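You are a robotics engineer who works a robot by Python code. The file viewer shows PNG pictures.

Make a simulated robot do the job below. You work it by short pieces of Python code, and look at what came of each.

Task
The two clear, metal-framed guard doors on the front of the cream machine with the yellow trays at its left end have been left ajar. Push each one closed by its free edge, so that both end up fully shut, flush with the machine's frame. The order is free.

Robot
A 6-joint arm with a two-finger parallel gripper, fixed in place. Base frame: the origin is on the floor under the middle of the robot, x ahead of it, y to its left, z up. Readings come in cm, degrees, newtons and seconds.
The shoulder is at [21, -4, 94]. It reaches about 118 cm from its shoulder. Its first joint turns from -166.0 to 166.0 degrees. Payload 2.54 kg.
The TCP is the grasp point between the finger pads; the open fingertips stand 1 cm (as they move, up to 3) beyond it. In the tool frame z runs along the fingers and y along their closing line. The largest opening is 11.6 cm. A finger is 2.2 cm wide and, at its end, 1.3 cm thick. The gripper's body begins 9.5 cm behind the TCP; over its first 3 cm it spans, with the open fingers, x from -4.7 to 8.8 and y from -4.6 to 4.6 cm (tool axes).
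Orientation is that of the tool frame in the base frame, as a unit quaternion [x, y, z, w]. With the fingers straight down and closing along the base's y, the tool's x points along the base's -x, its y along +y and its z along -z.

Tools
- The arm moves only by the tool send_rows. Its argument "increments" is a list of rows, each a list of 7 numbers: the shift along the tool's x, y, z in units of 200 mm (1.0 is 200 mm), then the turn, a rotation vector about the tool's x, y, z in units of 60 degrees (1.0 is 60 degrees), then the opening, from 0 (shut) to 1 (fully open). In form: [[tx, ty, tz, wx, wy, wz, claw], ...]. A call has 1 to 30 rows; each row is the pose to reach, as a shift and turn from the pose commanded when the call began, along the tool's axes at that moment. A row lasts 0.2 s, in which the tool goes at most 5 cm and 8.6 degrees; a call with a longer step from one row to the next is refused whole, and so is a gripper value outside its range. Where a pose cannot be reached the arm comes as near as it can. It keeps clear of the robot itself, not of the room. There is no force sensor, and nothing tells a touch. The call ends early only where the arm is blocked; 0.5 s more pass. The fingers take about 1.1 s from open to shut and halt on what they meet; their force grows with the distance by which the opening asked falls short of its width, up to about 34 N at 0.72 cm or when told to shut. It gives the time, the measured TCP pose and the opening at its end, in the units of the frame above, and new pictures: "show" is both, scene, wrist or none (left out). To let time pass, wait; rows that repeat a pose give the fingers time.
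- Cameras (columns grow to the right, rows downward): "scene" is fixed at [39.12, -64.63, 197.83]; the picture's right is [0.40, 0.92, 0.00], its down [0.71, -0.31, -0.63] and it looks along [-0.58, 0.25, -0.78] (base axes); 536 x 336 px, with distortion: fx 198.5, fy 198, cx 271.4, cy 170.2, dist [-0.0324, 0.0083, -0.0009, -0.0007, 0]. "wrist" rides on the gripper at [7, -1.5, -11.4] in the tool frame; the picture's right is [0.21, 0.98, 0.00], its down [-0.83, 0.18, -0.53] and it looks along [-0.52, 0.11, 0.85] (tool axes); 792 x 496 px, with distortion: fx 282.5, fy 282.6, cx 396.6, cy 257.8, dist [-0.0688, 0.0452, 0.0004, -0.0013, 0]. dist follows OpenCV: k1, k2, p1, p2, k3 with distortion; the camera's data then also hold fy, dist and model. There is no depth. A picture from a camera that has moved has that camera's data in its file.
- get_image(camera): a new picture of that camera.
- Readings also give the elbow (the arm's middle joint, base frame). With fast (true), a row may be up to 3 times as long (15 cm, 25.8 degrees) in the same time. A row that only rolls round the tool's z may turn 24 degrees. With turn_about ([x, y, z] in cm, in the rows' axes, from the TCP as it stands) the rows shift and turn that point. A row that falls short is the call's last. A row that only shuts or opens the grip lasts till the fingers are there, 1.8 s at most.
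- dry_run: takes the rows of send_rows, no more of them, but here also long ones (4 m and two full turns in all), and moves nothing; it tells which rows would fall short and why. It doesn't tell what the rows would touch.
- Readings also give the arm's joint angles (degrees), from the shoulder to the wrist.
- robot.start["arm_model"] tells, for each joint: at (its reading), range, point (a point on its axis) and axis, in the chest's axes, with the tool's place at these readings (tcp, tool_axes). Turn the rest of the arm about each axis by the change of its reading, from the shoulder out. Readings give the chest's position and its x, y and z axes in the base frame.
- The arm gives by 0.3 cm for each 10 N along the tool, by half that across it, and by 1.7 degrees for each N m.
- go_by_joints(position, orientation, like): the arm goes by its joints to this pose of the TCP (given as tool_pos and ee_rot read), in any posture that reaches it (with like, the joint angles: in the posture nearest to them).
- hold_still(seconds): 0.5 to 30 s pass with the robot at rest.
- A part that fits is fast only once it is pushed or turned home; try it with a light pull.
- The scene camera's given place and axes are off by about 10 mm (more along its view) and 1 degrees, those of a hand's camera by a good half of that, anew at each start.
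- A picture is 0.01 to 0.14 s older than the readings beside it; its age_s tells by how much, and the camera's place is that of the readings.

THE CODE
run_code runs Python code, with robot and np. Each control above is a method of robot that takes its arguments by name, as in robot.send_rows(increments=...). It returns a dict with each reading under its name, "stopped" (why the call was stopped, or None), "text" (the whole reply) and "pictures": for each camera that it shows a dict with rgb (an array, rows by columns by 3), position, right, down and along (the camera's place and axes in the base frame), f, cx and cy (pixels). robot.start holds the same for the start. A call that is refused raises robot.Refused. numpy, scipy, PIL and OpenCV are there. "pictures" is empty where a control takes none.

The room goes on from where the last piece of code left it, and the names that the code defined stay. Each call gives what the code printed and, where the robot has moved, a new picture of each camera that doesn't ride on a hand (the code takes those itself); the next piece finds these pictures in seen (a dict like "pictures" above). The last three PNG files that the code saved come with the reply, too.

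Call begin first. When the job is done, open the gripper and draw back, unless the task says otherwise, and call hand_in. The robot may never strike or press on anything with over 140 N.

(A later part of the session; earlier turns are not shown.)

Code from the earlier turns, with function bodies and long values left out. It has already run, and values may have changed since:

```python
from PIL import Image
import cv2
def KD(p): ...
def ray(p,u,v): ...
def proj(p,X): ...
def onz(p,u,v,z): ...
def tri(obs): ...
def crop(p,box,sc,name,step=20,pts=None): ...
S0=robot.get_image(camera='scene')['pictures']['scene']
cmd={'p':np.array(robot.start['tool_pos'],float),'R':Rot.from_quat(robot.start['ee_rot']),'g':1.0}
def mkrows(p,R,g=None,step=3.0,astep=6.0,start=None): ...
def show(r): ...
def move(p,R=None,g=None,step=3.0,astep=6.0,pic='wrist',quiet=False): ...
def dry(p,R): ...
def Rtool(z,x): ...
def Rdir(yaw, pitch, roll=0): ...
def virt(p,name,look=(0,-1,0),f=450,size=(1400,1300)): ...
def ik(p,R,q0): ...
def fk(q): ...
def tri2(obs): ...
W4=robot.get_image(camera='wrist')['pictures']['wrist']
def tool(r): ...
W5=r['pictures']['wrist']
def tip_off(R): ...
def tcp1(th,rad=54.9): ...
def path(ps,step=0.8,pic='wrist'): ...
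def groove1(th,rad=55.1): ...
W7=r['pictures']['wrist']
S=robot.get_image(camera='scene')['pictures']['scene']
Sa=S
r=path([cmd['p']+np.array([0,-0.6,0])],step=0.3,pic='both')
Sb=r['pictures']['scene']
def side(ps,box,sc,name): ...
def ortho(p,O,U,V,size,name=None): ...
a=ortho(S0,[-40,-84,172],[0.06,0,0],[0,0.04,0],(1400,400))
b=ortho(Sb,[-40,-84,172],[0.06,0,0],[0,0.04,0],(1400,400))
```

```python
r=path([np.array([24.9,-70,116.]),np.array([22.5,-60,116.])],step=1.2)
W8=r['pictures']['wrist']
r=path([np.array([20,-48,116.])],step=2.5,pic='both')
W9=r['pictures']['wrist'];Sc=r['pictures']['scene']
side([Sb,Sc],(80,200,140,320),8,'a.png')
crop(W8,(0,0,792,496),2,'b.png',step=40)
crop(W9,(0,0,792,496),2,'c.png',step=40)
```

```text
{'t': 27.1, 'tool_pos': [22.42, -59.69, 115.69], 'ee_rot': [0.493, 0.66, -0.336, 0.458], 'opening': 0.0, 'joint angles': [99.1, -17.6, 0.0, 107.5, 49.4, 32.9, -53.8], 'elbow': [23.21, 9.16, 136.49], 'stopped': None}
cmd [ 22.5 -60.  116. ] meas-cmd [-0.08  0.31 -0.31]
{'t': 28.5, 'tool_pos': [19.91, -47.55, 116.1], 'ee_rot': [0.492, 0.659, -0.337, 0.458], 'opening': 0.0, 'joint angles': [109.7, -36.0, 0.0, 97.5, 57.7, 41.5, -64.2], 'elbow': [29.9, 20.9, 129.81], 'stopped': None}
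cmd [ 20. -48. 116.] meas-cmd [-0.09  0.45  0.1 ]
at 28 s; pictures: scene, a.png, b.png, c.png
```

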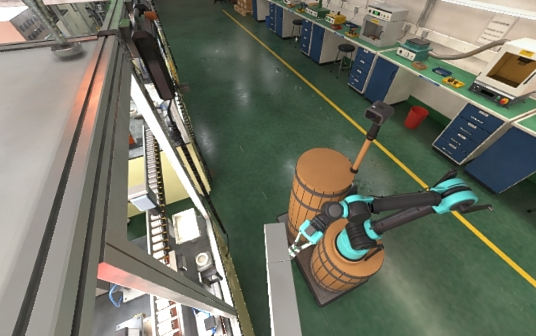

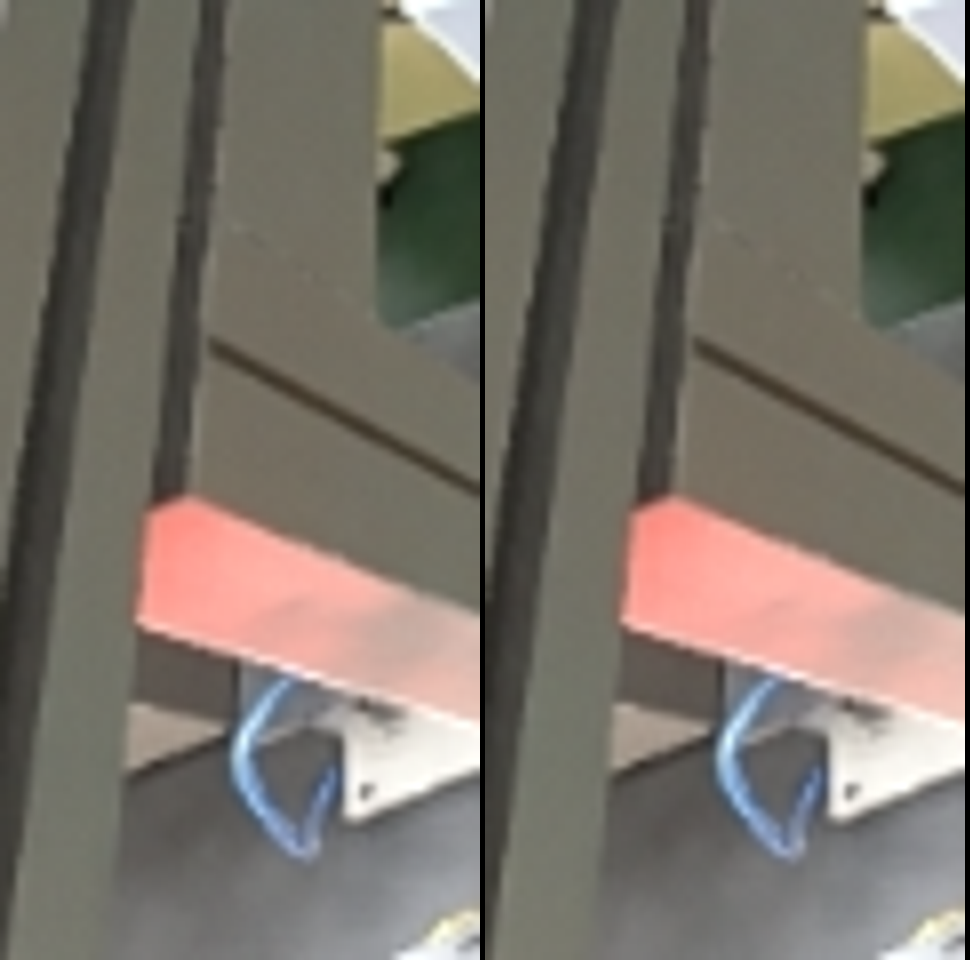

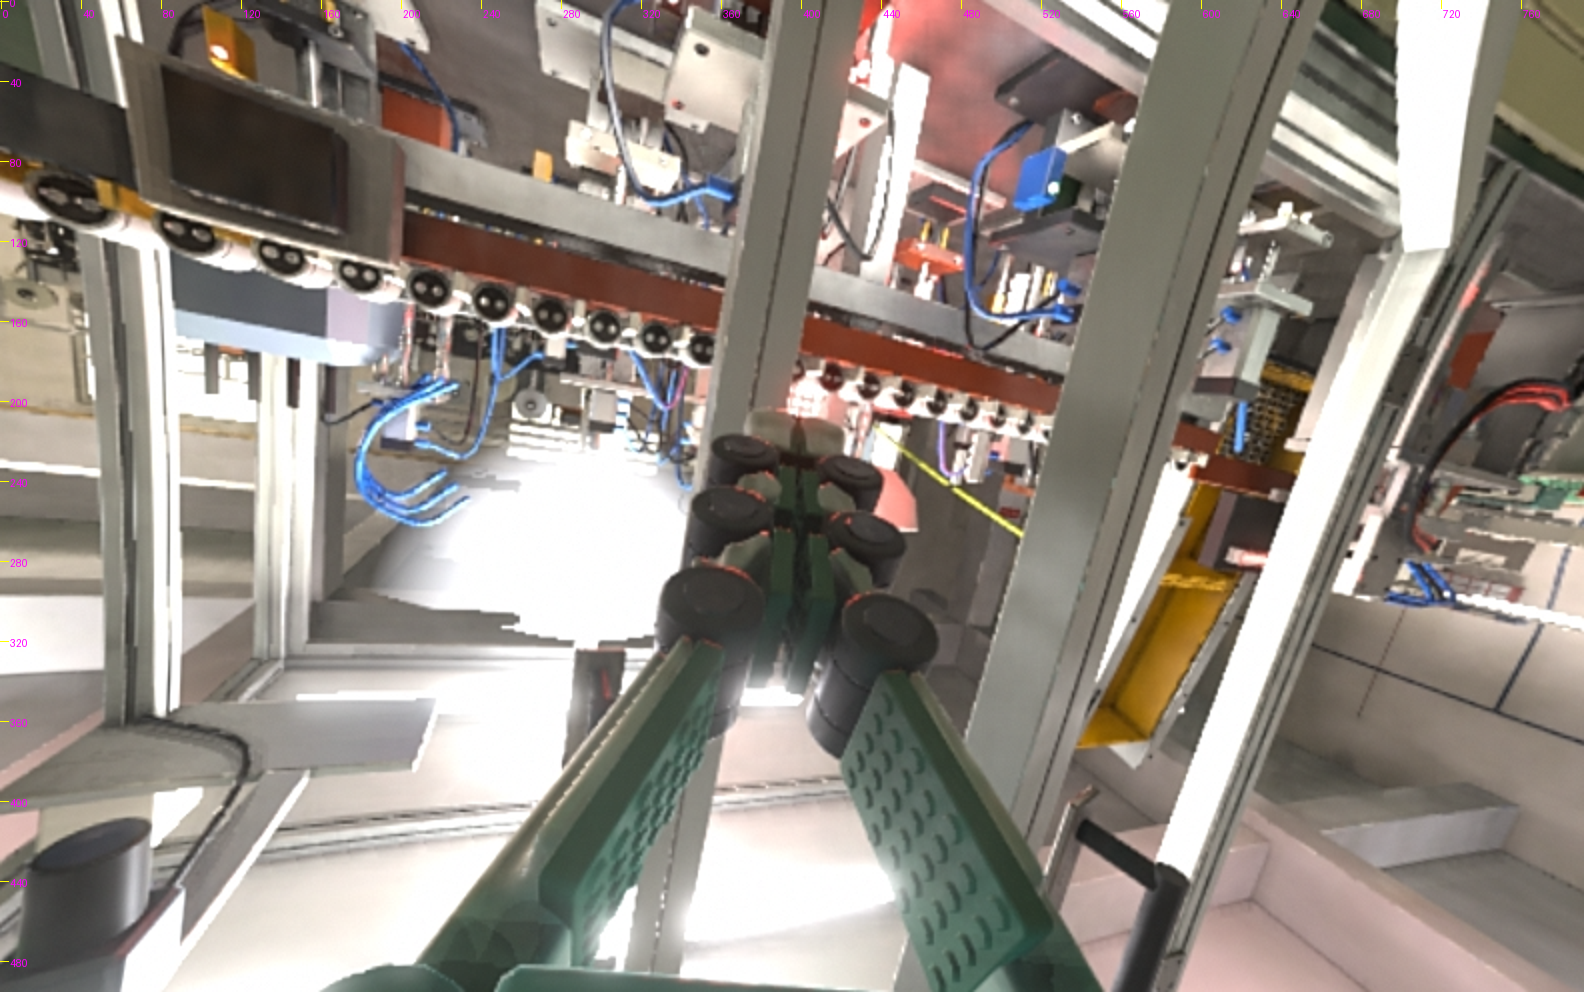

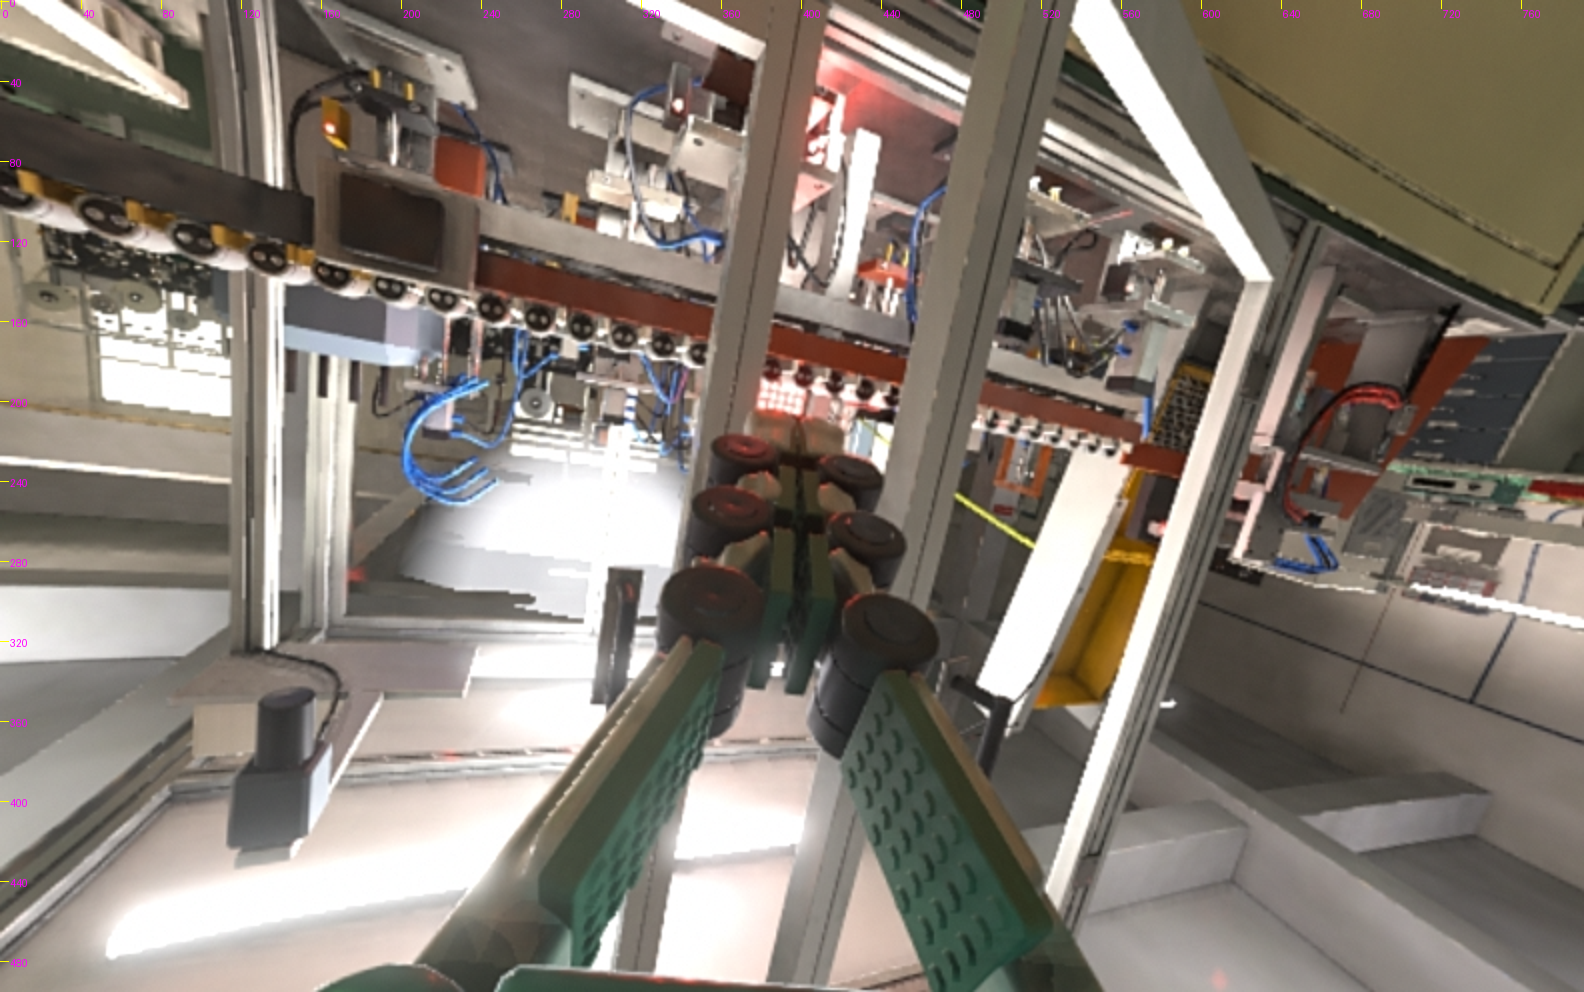

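```python
R2=Rdir(-10,20,90)
dry([35.5,-48,116],R2)
r=move([35.5,-48,116],R2,step=0.9,astep=2)
W10=r['pictures']['wrist']
crop(W10,(0,0,792,496),2,'a.png',step=40,pts=proj(W10,[[26.0,-75.8,z] for z in range(86,180,6)]+[[33.1,-60.3,z] for z in range(86,180,6)]))
```

```text
every row is in reach
{'t': 32.5, 'tool_pos': [35.6, -47.84, 116.01], 'ee_rot': [0.633, 0.524, -0.441, 0.362], 'opening': 0.0, 'joint angles': [48.3, -26.6, 0.0, 103.3, -64.9, 55.4, 74.9], 'elbow': [7.61, 10.69, 133.98], 'stopped': None}
at 32 s; pictures: scene, a.png
```

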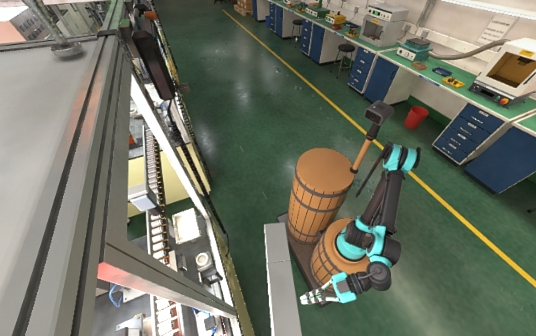

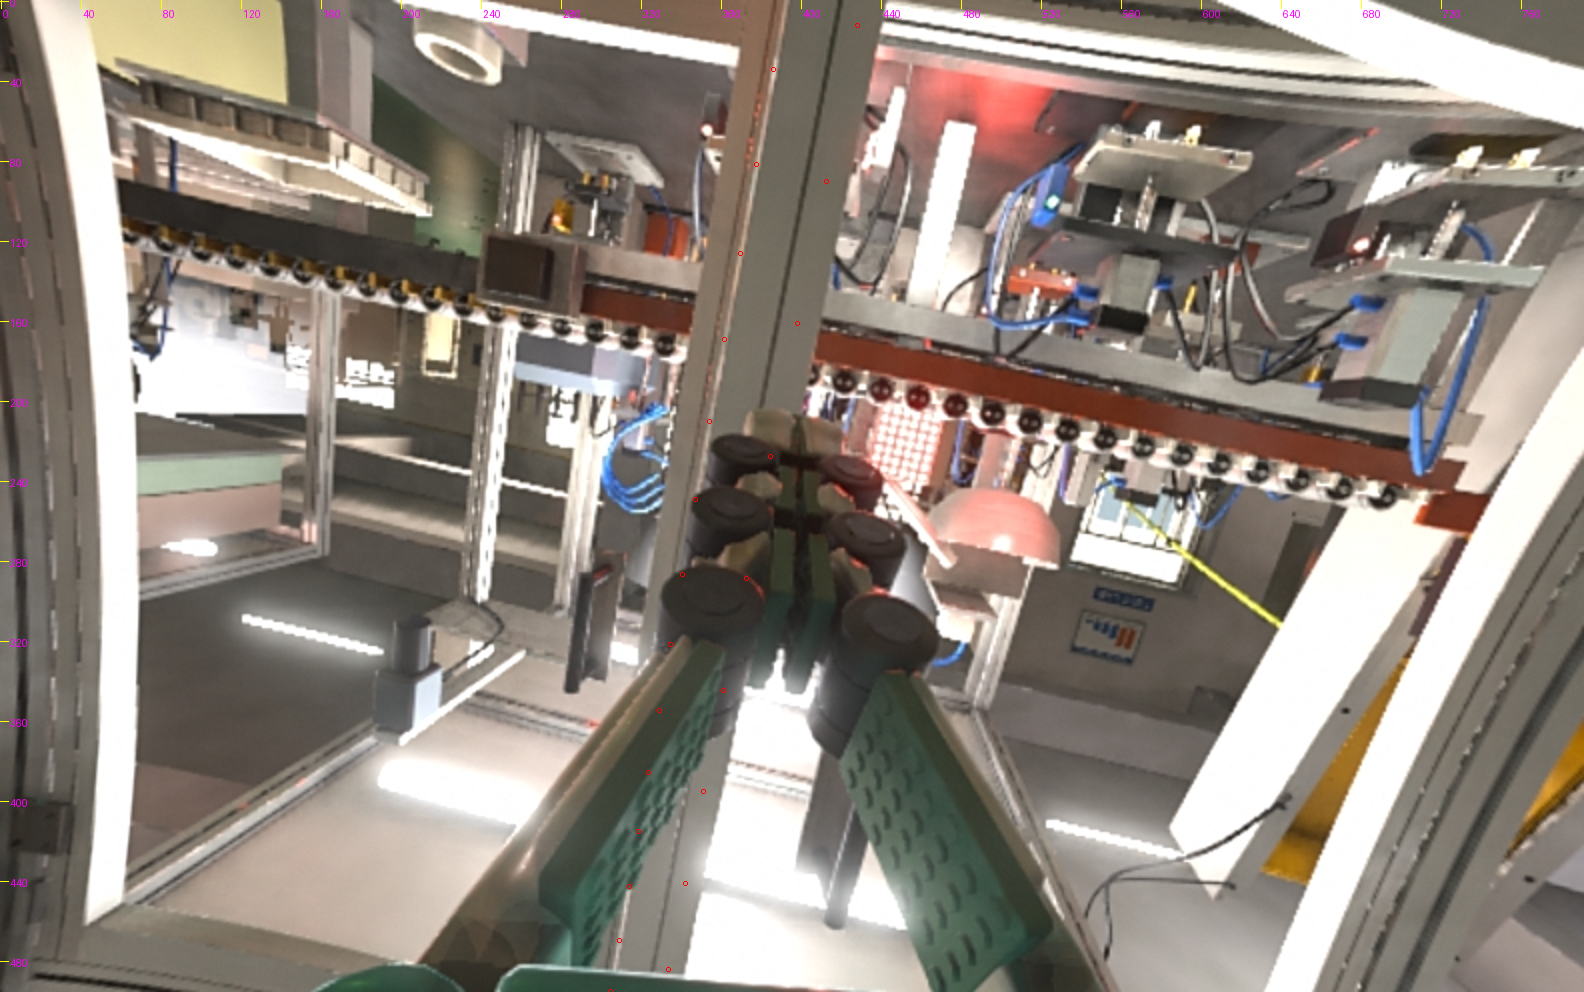

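```python
def dark(p,v,u0,w=6):
    g=p['rgb'].astype(float).mean(2)[v,int(u0)-w:int(u0)+w+1];i=int(np.argmin(g[1:-1]))+1
    a,b,c=g[i-1:i+2];return int(u0)-w+i+0.5*(a-c)/(a-2*b+c+1e-9)
o2=[(W10,dark(W10,100,403),100),(W9,dark(W9,120,498),120),(W4,dark(W4,120,500),120),(W5,dark(W5,100,552),100),(W8,dark(W8,100,615),100)]
print([round(o[1],1) for o in o2],tri2(o2))
o1=[(W10,dark(W10,80,372,4),80),(W9,dark(W9,100,385),100),(W8,dark(W8,100,396),100),(W7,dark(W7,100,421),100)]
print([round(o[1],1) for o in o1],tri2(o1))
```

```text
[np.float64(400.1), np.float64(497.4), np.float64(500.7), np.float64(552.3), np.float64(612.8)] (array([ 32.42, -58.88]), [-0.04, 0.05, 0.06, 0.02, -0.11])
[np.float64(372.6), np.float64(383.1), np.float64(394.0), np.float64(421.7)] (array([ 25.5 , -74.84]), [-0.02, 0.1, -0.01, -0.07])
at 32 s; pictures: none, as the robot has not moved
```

```python
H2=np.array([85.3,-75.2])
def tcp2(th,rad=55.1):
    g=H2+rad*np.array([-np.cos(np.radians(th)),np.sin(np.radians(th))]);return np.r_[g-tip_off(R2)*3/3.2,116]
r=path([tcp2(20)],step=1.0)
Wa=r['pictures']['wrist']
crop(Wa,(200,0,600,496),2,'a.png',step=40)
r=path([tcp2(t) for t in (17,14,11,8)],step=0.6)
Wb=r['pictures']['wrist']
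crop(Wb,(0,0,792,496),2,'b.png',step=40)
```

```text
{'t': 34.1, 'tool_pos': [34.03, -53.28, 115.87], 'ee_rot': [0.633, 0.524, -0.44, 0.362], 'opening': 0.0, 'joint angles': [57.0, -21.3, 0.0, 106.0, -61.6, 47.6, 69.8], 'elbow': [12.0, 9.6, 135.44], 'stopped': None}
cmd [ 34.04 -53.4  116.  ] meas-cmd [-0.01  0.12 -0.13]
{'t': 38.5, 'tool_pos': [31.12, -64.41, 115.65], 'ee_rot': [0.633, 0.524, -0.44, 0.362], 'opening': 0.0, 'joint angles': [69.2, -8.7, 0.0, 110.1, -54.5, 37.2, 60.3], 'elbow': [18.6, 2.2, 138.02], 'stopped': None}
cmd [ 31.26 -64.58 116.  ] meas-cmd [-0.14  0.17 -0.35]
at 39 s; pictures: scene, a.png, b.png
```

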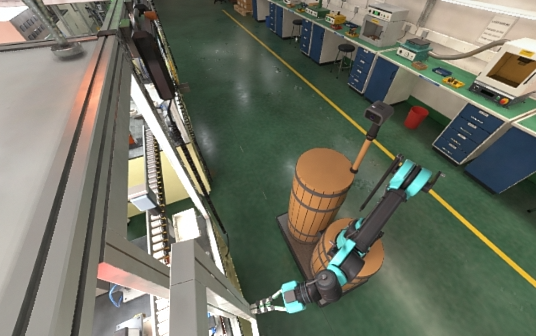

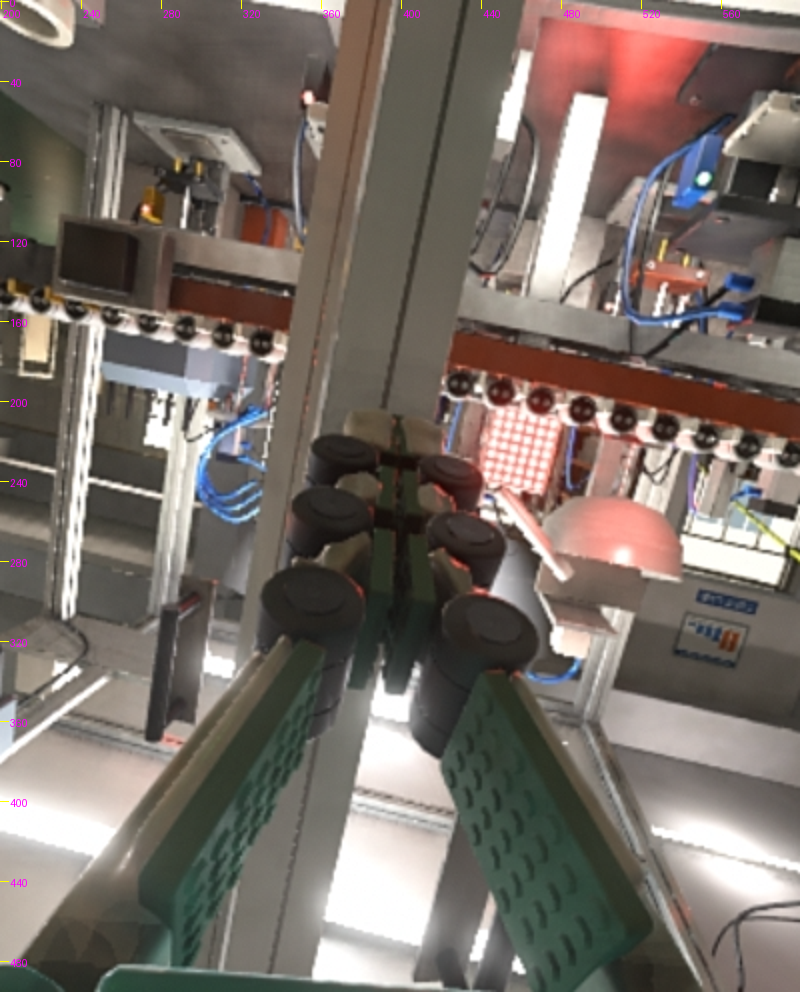

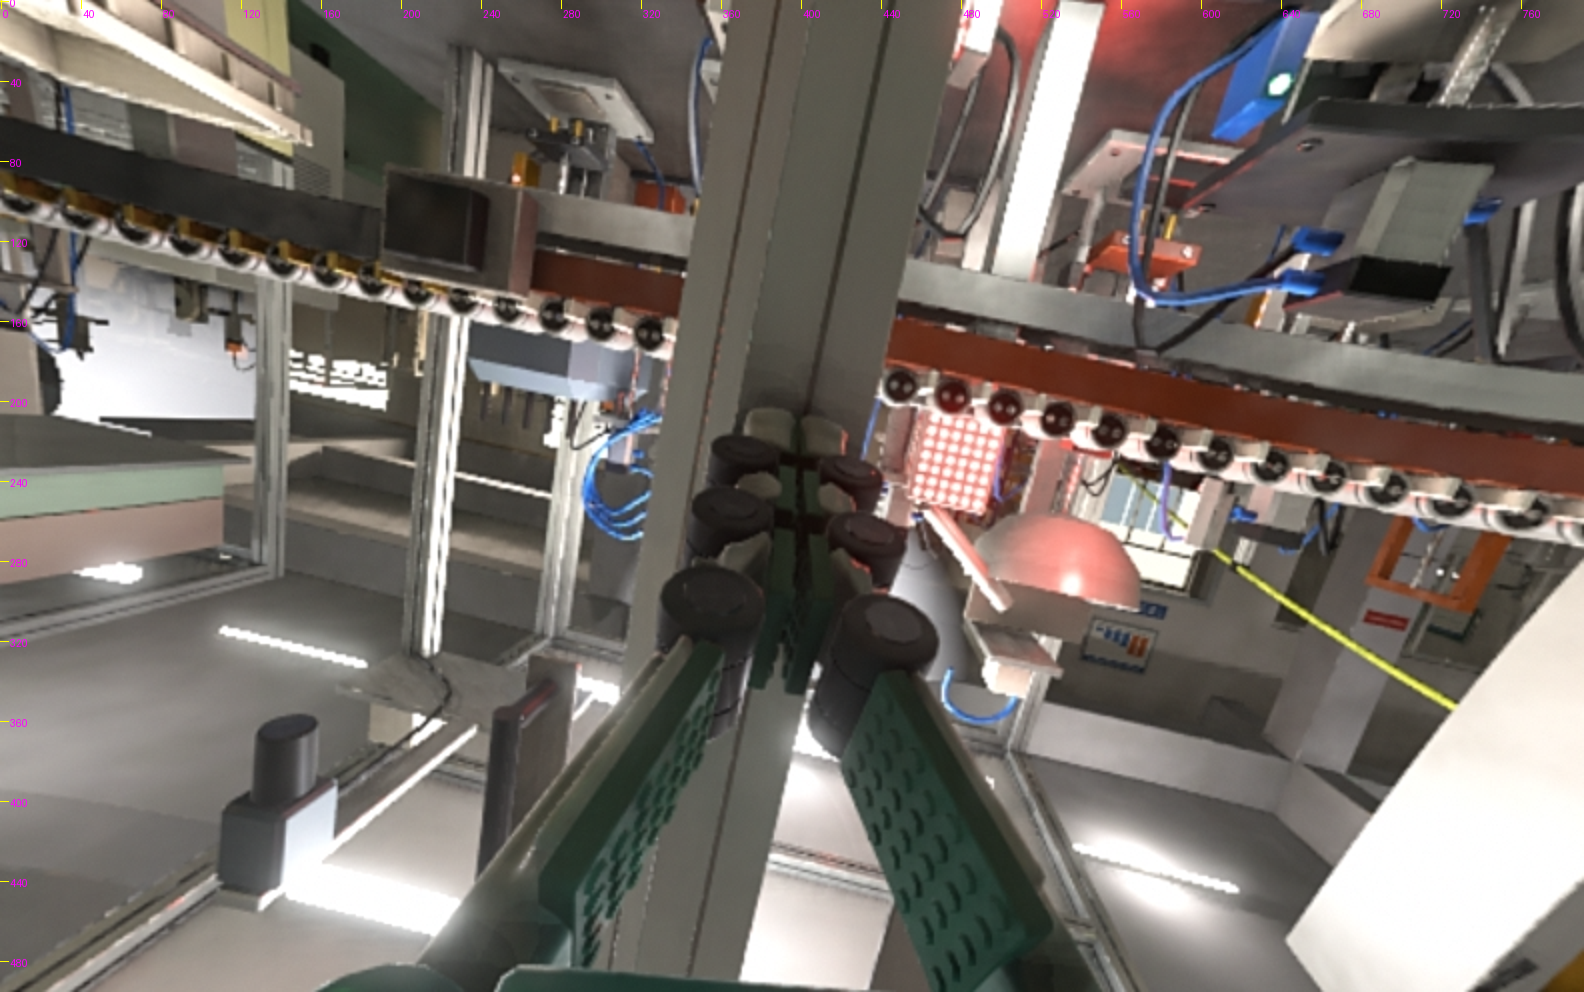

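```python
r=path([tcp2(t) for t in (5,2.5,0.8)],step=0.55,pic='both')
Sd=r['pictures']['scene']
ys=[r['tool_pos'][1]];Ss=[Sd]
for i in range(4):
    r=path([cmd['p']+np.array([0,-0.5,0])],step=0.25,pic='both');Ss.append(r['pictures']['scene'])
    if r['tool_pos'][1]-cmd['p'][1]>1.0: break
Wc=r['pictures']['wrist']
side([Ss[0],Ss[-2],Ss[-1]],(80,215,140,335),8,'a.png')
crop(Wc,(0,0,792,496),2,'b.png',step=40)
```

```text
{'t': 41.8, 'tool_pos': [30.44, -71.27, 115.52], 'ee_rot': [0.634, 0.524, -0.44, 0.361], 'opening': 0.0, 'joint angles': [72.9, -0.2, 0.0, 111.0, -51.4, 34.2, 56.5], 'elbow': [21.34, -3.82, 138.46], 'stopped': None}
cmd [ 30.73 -71.48 116.  ] meas-cmd [-0.29  0.21 -0.48]
{'t': 42.4, 'tool_pos': [30.3, -71.76, 115.56], 'ee_rot': [0.633, 0.524, -0.44, 0.362], 'opening': 0.0, 'joint angles': [73.1, 0.3, 0.0, 110.9, -51.3, 34.1, 56.3], 'elbow': [20.91, -4.48, 138.64], 'stopped': None}
cmd [ 30.73 -71.98 116.  ] meas-cmd [-0.43  0.22 -0.44]
{'t': 43.1, 'tool_pos': [30.48, -72.11, 115.67], 'ee_rot': [0.633, 0.524, -0.44, 0.362], 'opening': 0.0, 'joint angles': [73.3, 0.8, 0.0, 110.9, -51.0, 34.0, 56.0], 'elbow': [21.41, -4.5, 138.54], 'stopped': None}
cmd [ 30.73 -72.48 116.  ] meas-cmd [-0.25  0.37 -0.33]
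{'t': 43.6, 'tool_pos': [30.49, -72.14, 115.68], 'ee_rot': [0.634, 0.525, -0.439, 0.36], 'opening': 0.0, 'joint angles': [73.4, 0.9, 0.0, 110.9, -50.6, 34.0, 55.6], 'elbow': [21.15, -4.59, 138.74], 'stopped': None}
cmd [ 30.73 -72.98 116.  ] meas-cmd [-0.24  0.84 -0.32]
{'t': 44.3, 'tool_pos': [30.49, -72.16, 115.68], 'ee_rot': [0.634, 0.525, -0.439, 0.36], 'opening': 0.0, 'joint angles': [73.4, 1.2, 0.0, 110.9, -50.4, 34.0, 55.4], 'elbow': [21.37, -4.8, 138.72], 'stopped': None}
cmd [ 30.73 -73.48 116.  ] meas-cmd [-0.24  1.32 -0.32]
at 44 s; pictures: scene, a.png, b.png
```

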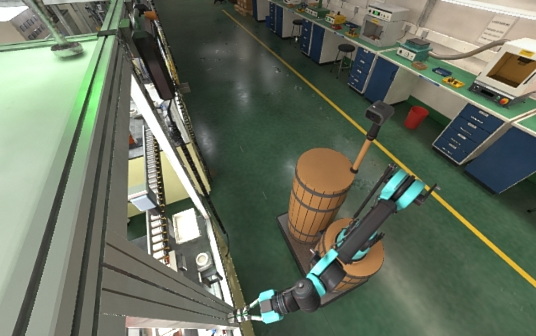

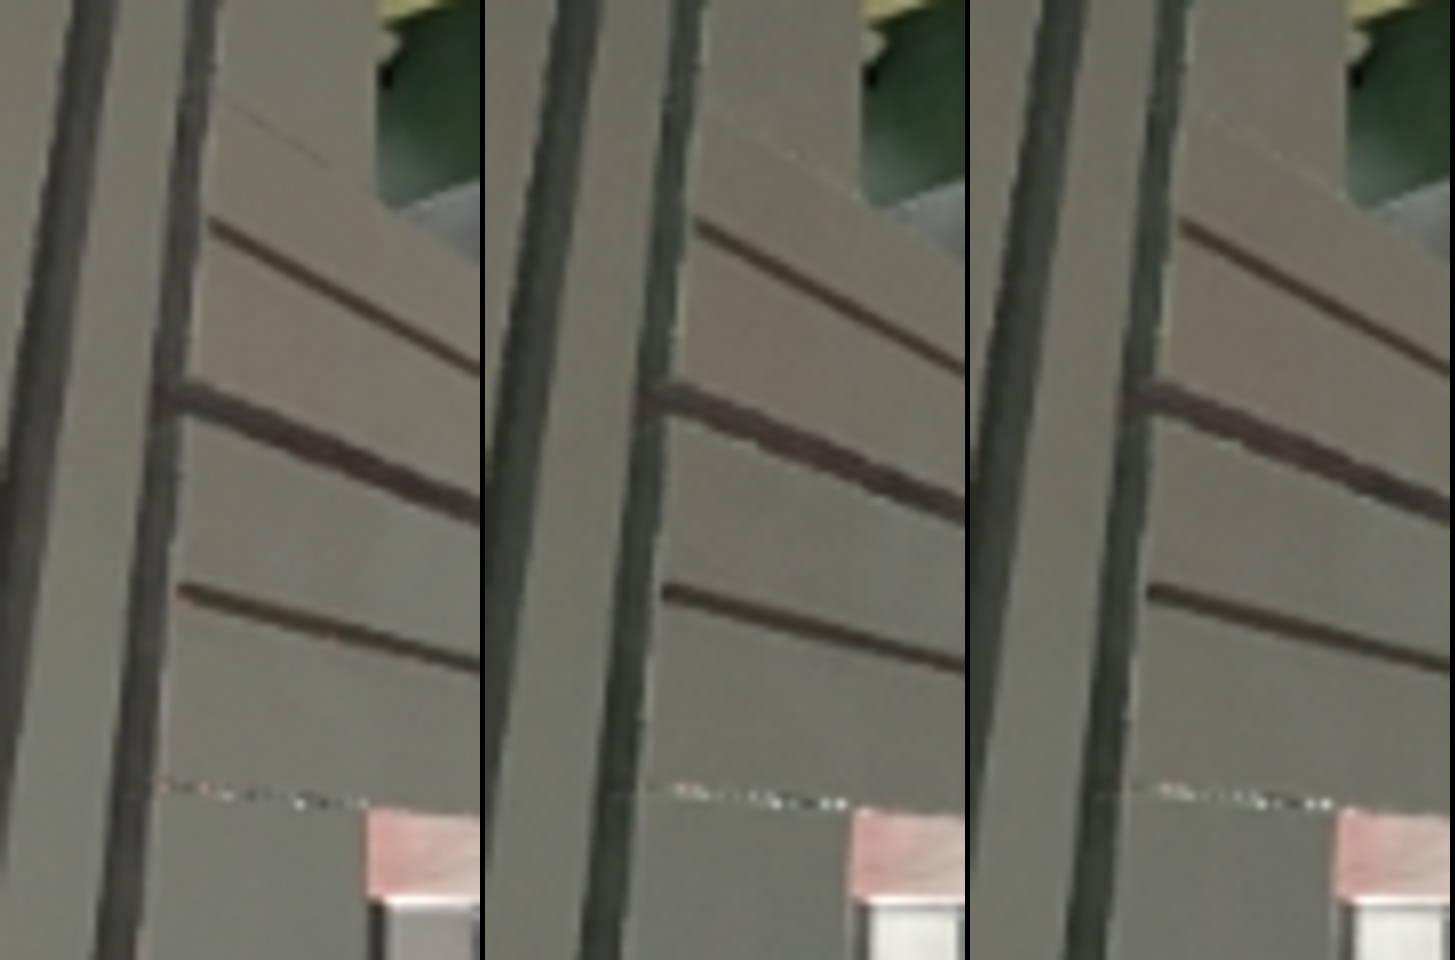

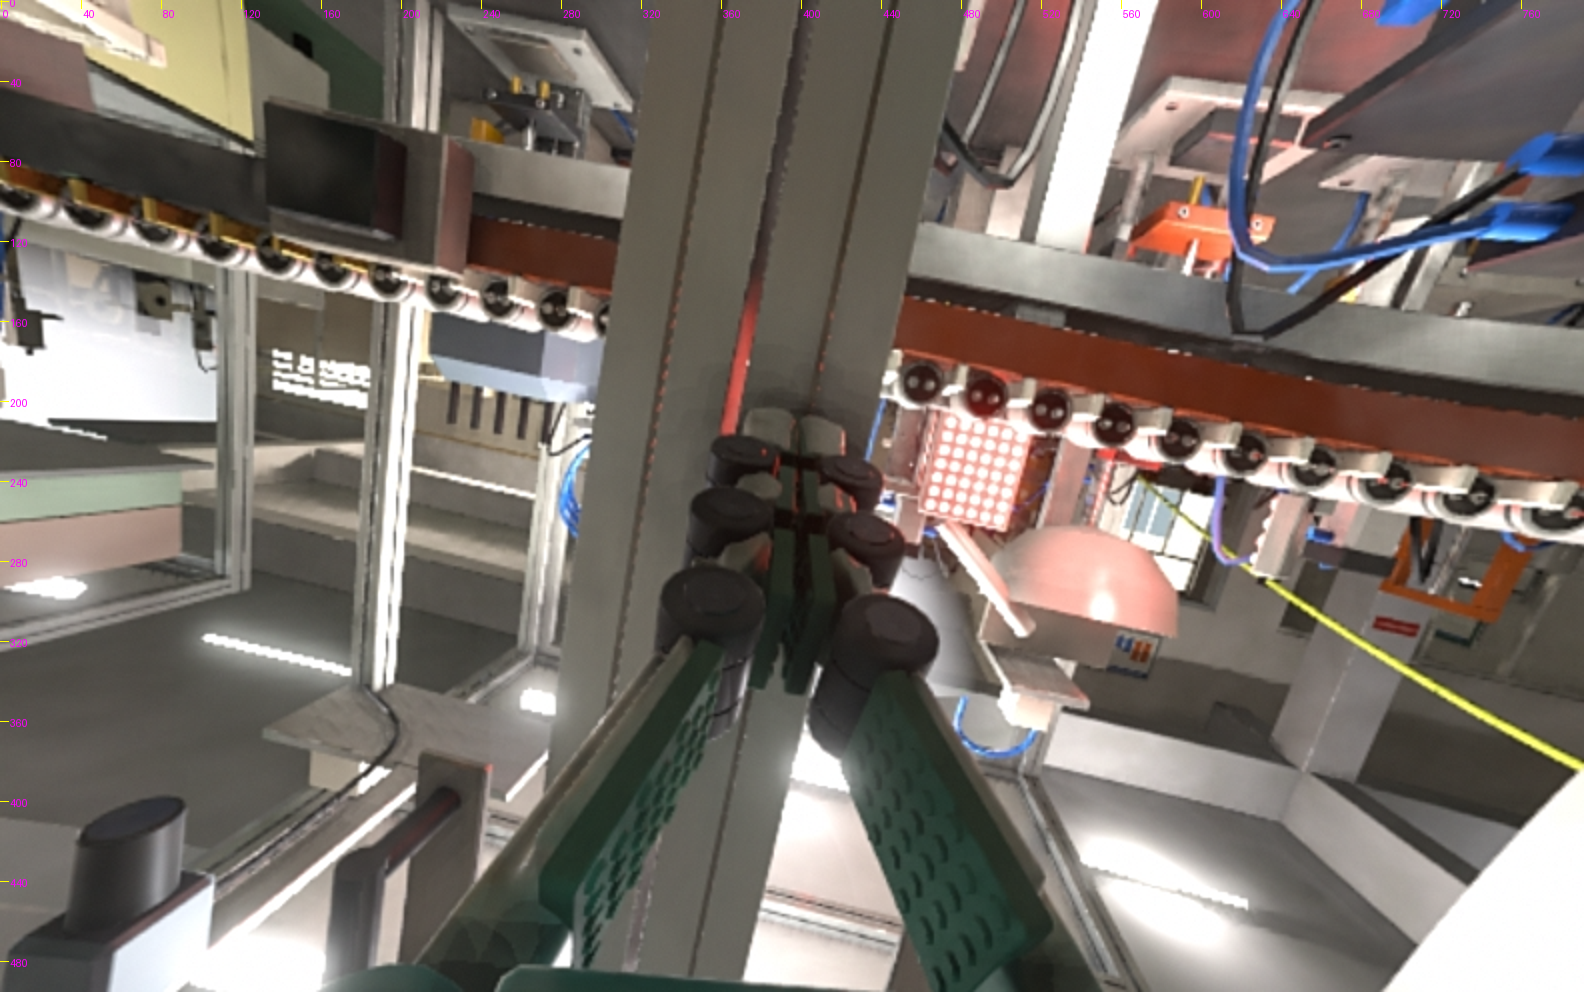

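```python
r=path([np.array([30.8,-69,116.]),np.array([31,-60,116.])],step=1.2,pic='none')
r=move([27,-47,120],Rdir(-3,22,90),step=1.5,astep=2,pic='none')
r=robot.send_rows(increments=[[0,0,0,0,0,0,1]]);cmd['g']=1.0
r=robot.hold_still(seconds=3);show(r)
Se=robot.get_image(camera='scene')['pictures']['scene'];We=robot.get_image(camera='wrist')['pictures']['wrist']
side([Ss[-1],Se],(80,30,260,336),4,'a.png')
Image.fromarray(We['rgb'][::-1,::-1]).resize((1584,992),Image.BICUBIC).save('b.png')
```

```text
{'t': 47.1, 'tool_pos': [30.73, -59.83, 115.82], 'ee_rot': [0.633, 0.524, -0.441, 0.362], 'opening': 0.0, 'joint angles': [66.9, -14.9, 0.0, 108.4, -56.2, 39.1, 62.4], 'elbow': [16.32, 6.88, 136.92], 'stopped': None}
cmd [ 31. -60. 116.] meas-cmd [-0.27  0.17 -0.18]
{'t': 49.6, 'tool_pos': [27.18, -46.67, 120.08], 'ee_rot': [0.609, 0.567, -0.406, 0.379], 'opening': 0.0, 'joint angles': [69.2, -38.9, 0.0, 88.6, -45.3, 33.1, 50.4], 'elbow': [10.98, 21.69, 128.73], 'stopped': None}
{'t': 54.1, 'tool_pos': [27.14, -46.66, 120.09], 'ee_rot': [0.609, 0.568, -0.406, 0.377], 'opening': 11.58, 'joint angles': [69.2, -38.9, 0.0, 88.6, -45.2, 33.2, 50.2], 'elbow': [10.98, 21.69, 128.73], 'stopped': None}
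at 54 s; pictures: scene, a.png, b.png
```

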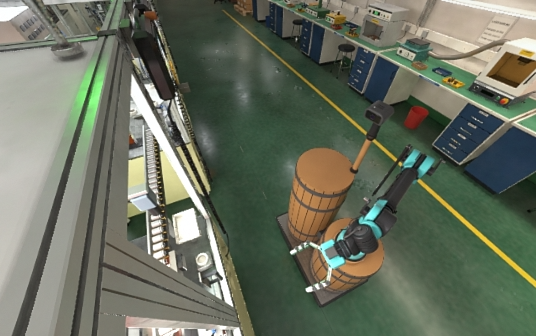

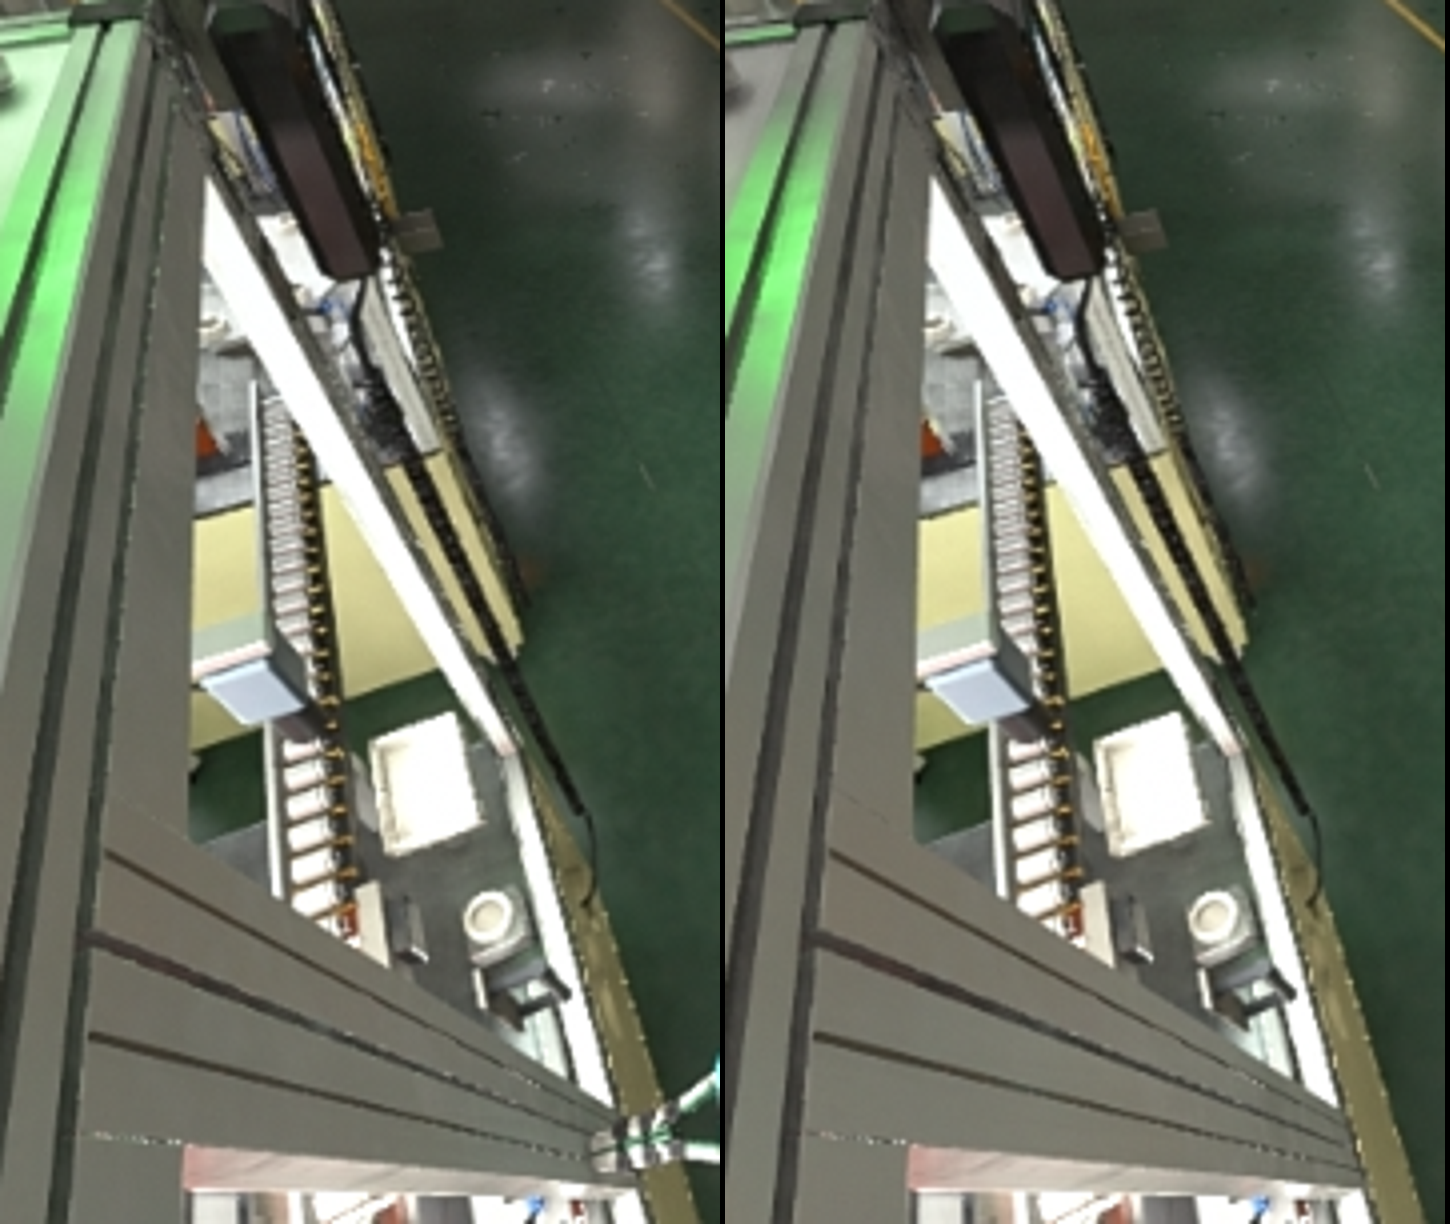

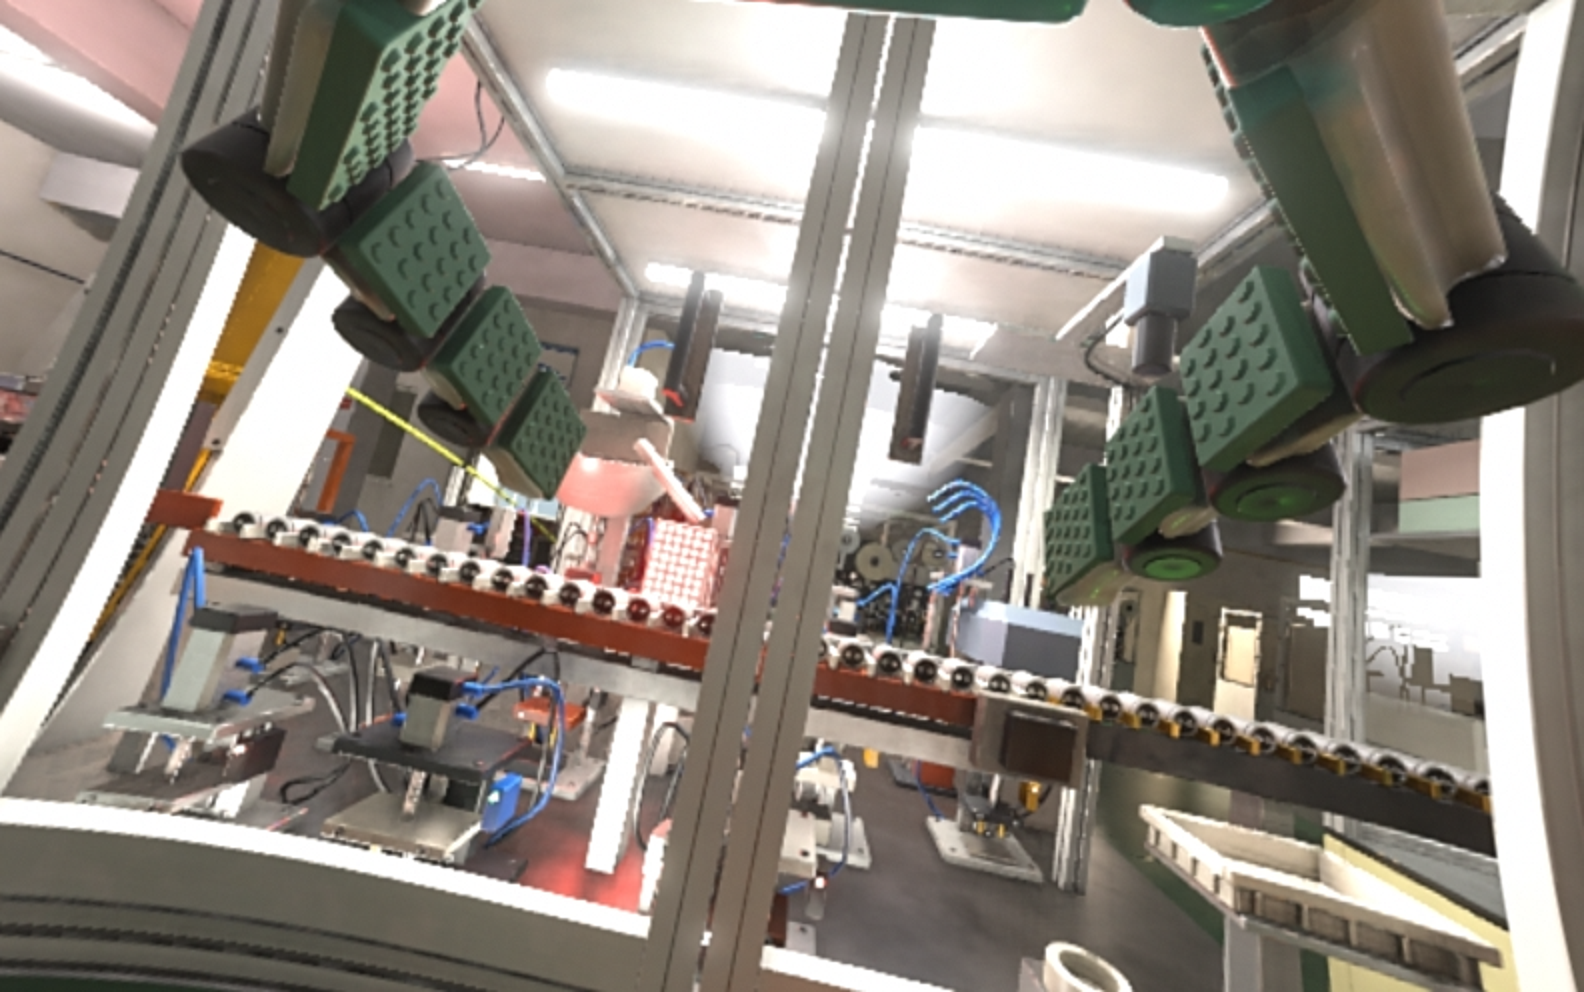

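Request:
hand_in()

```text
Handed in.
```

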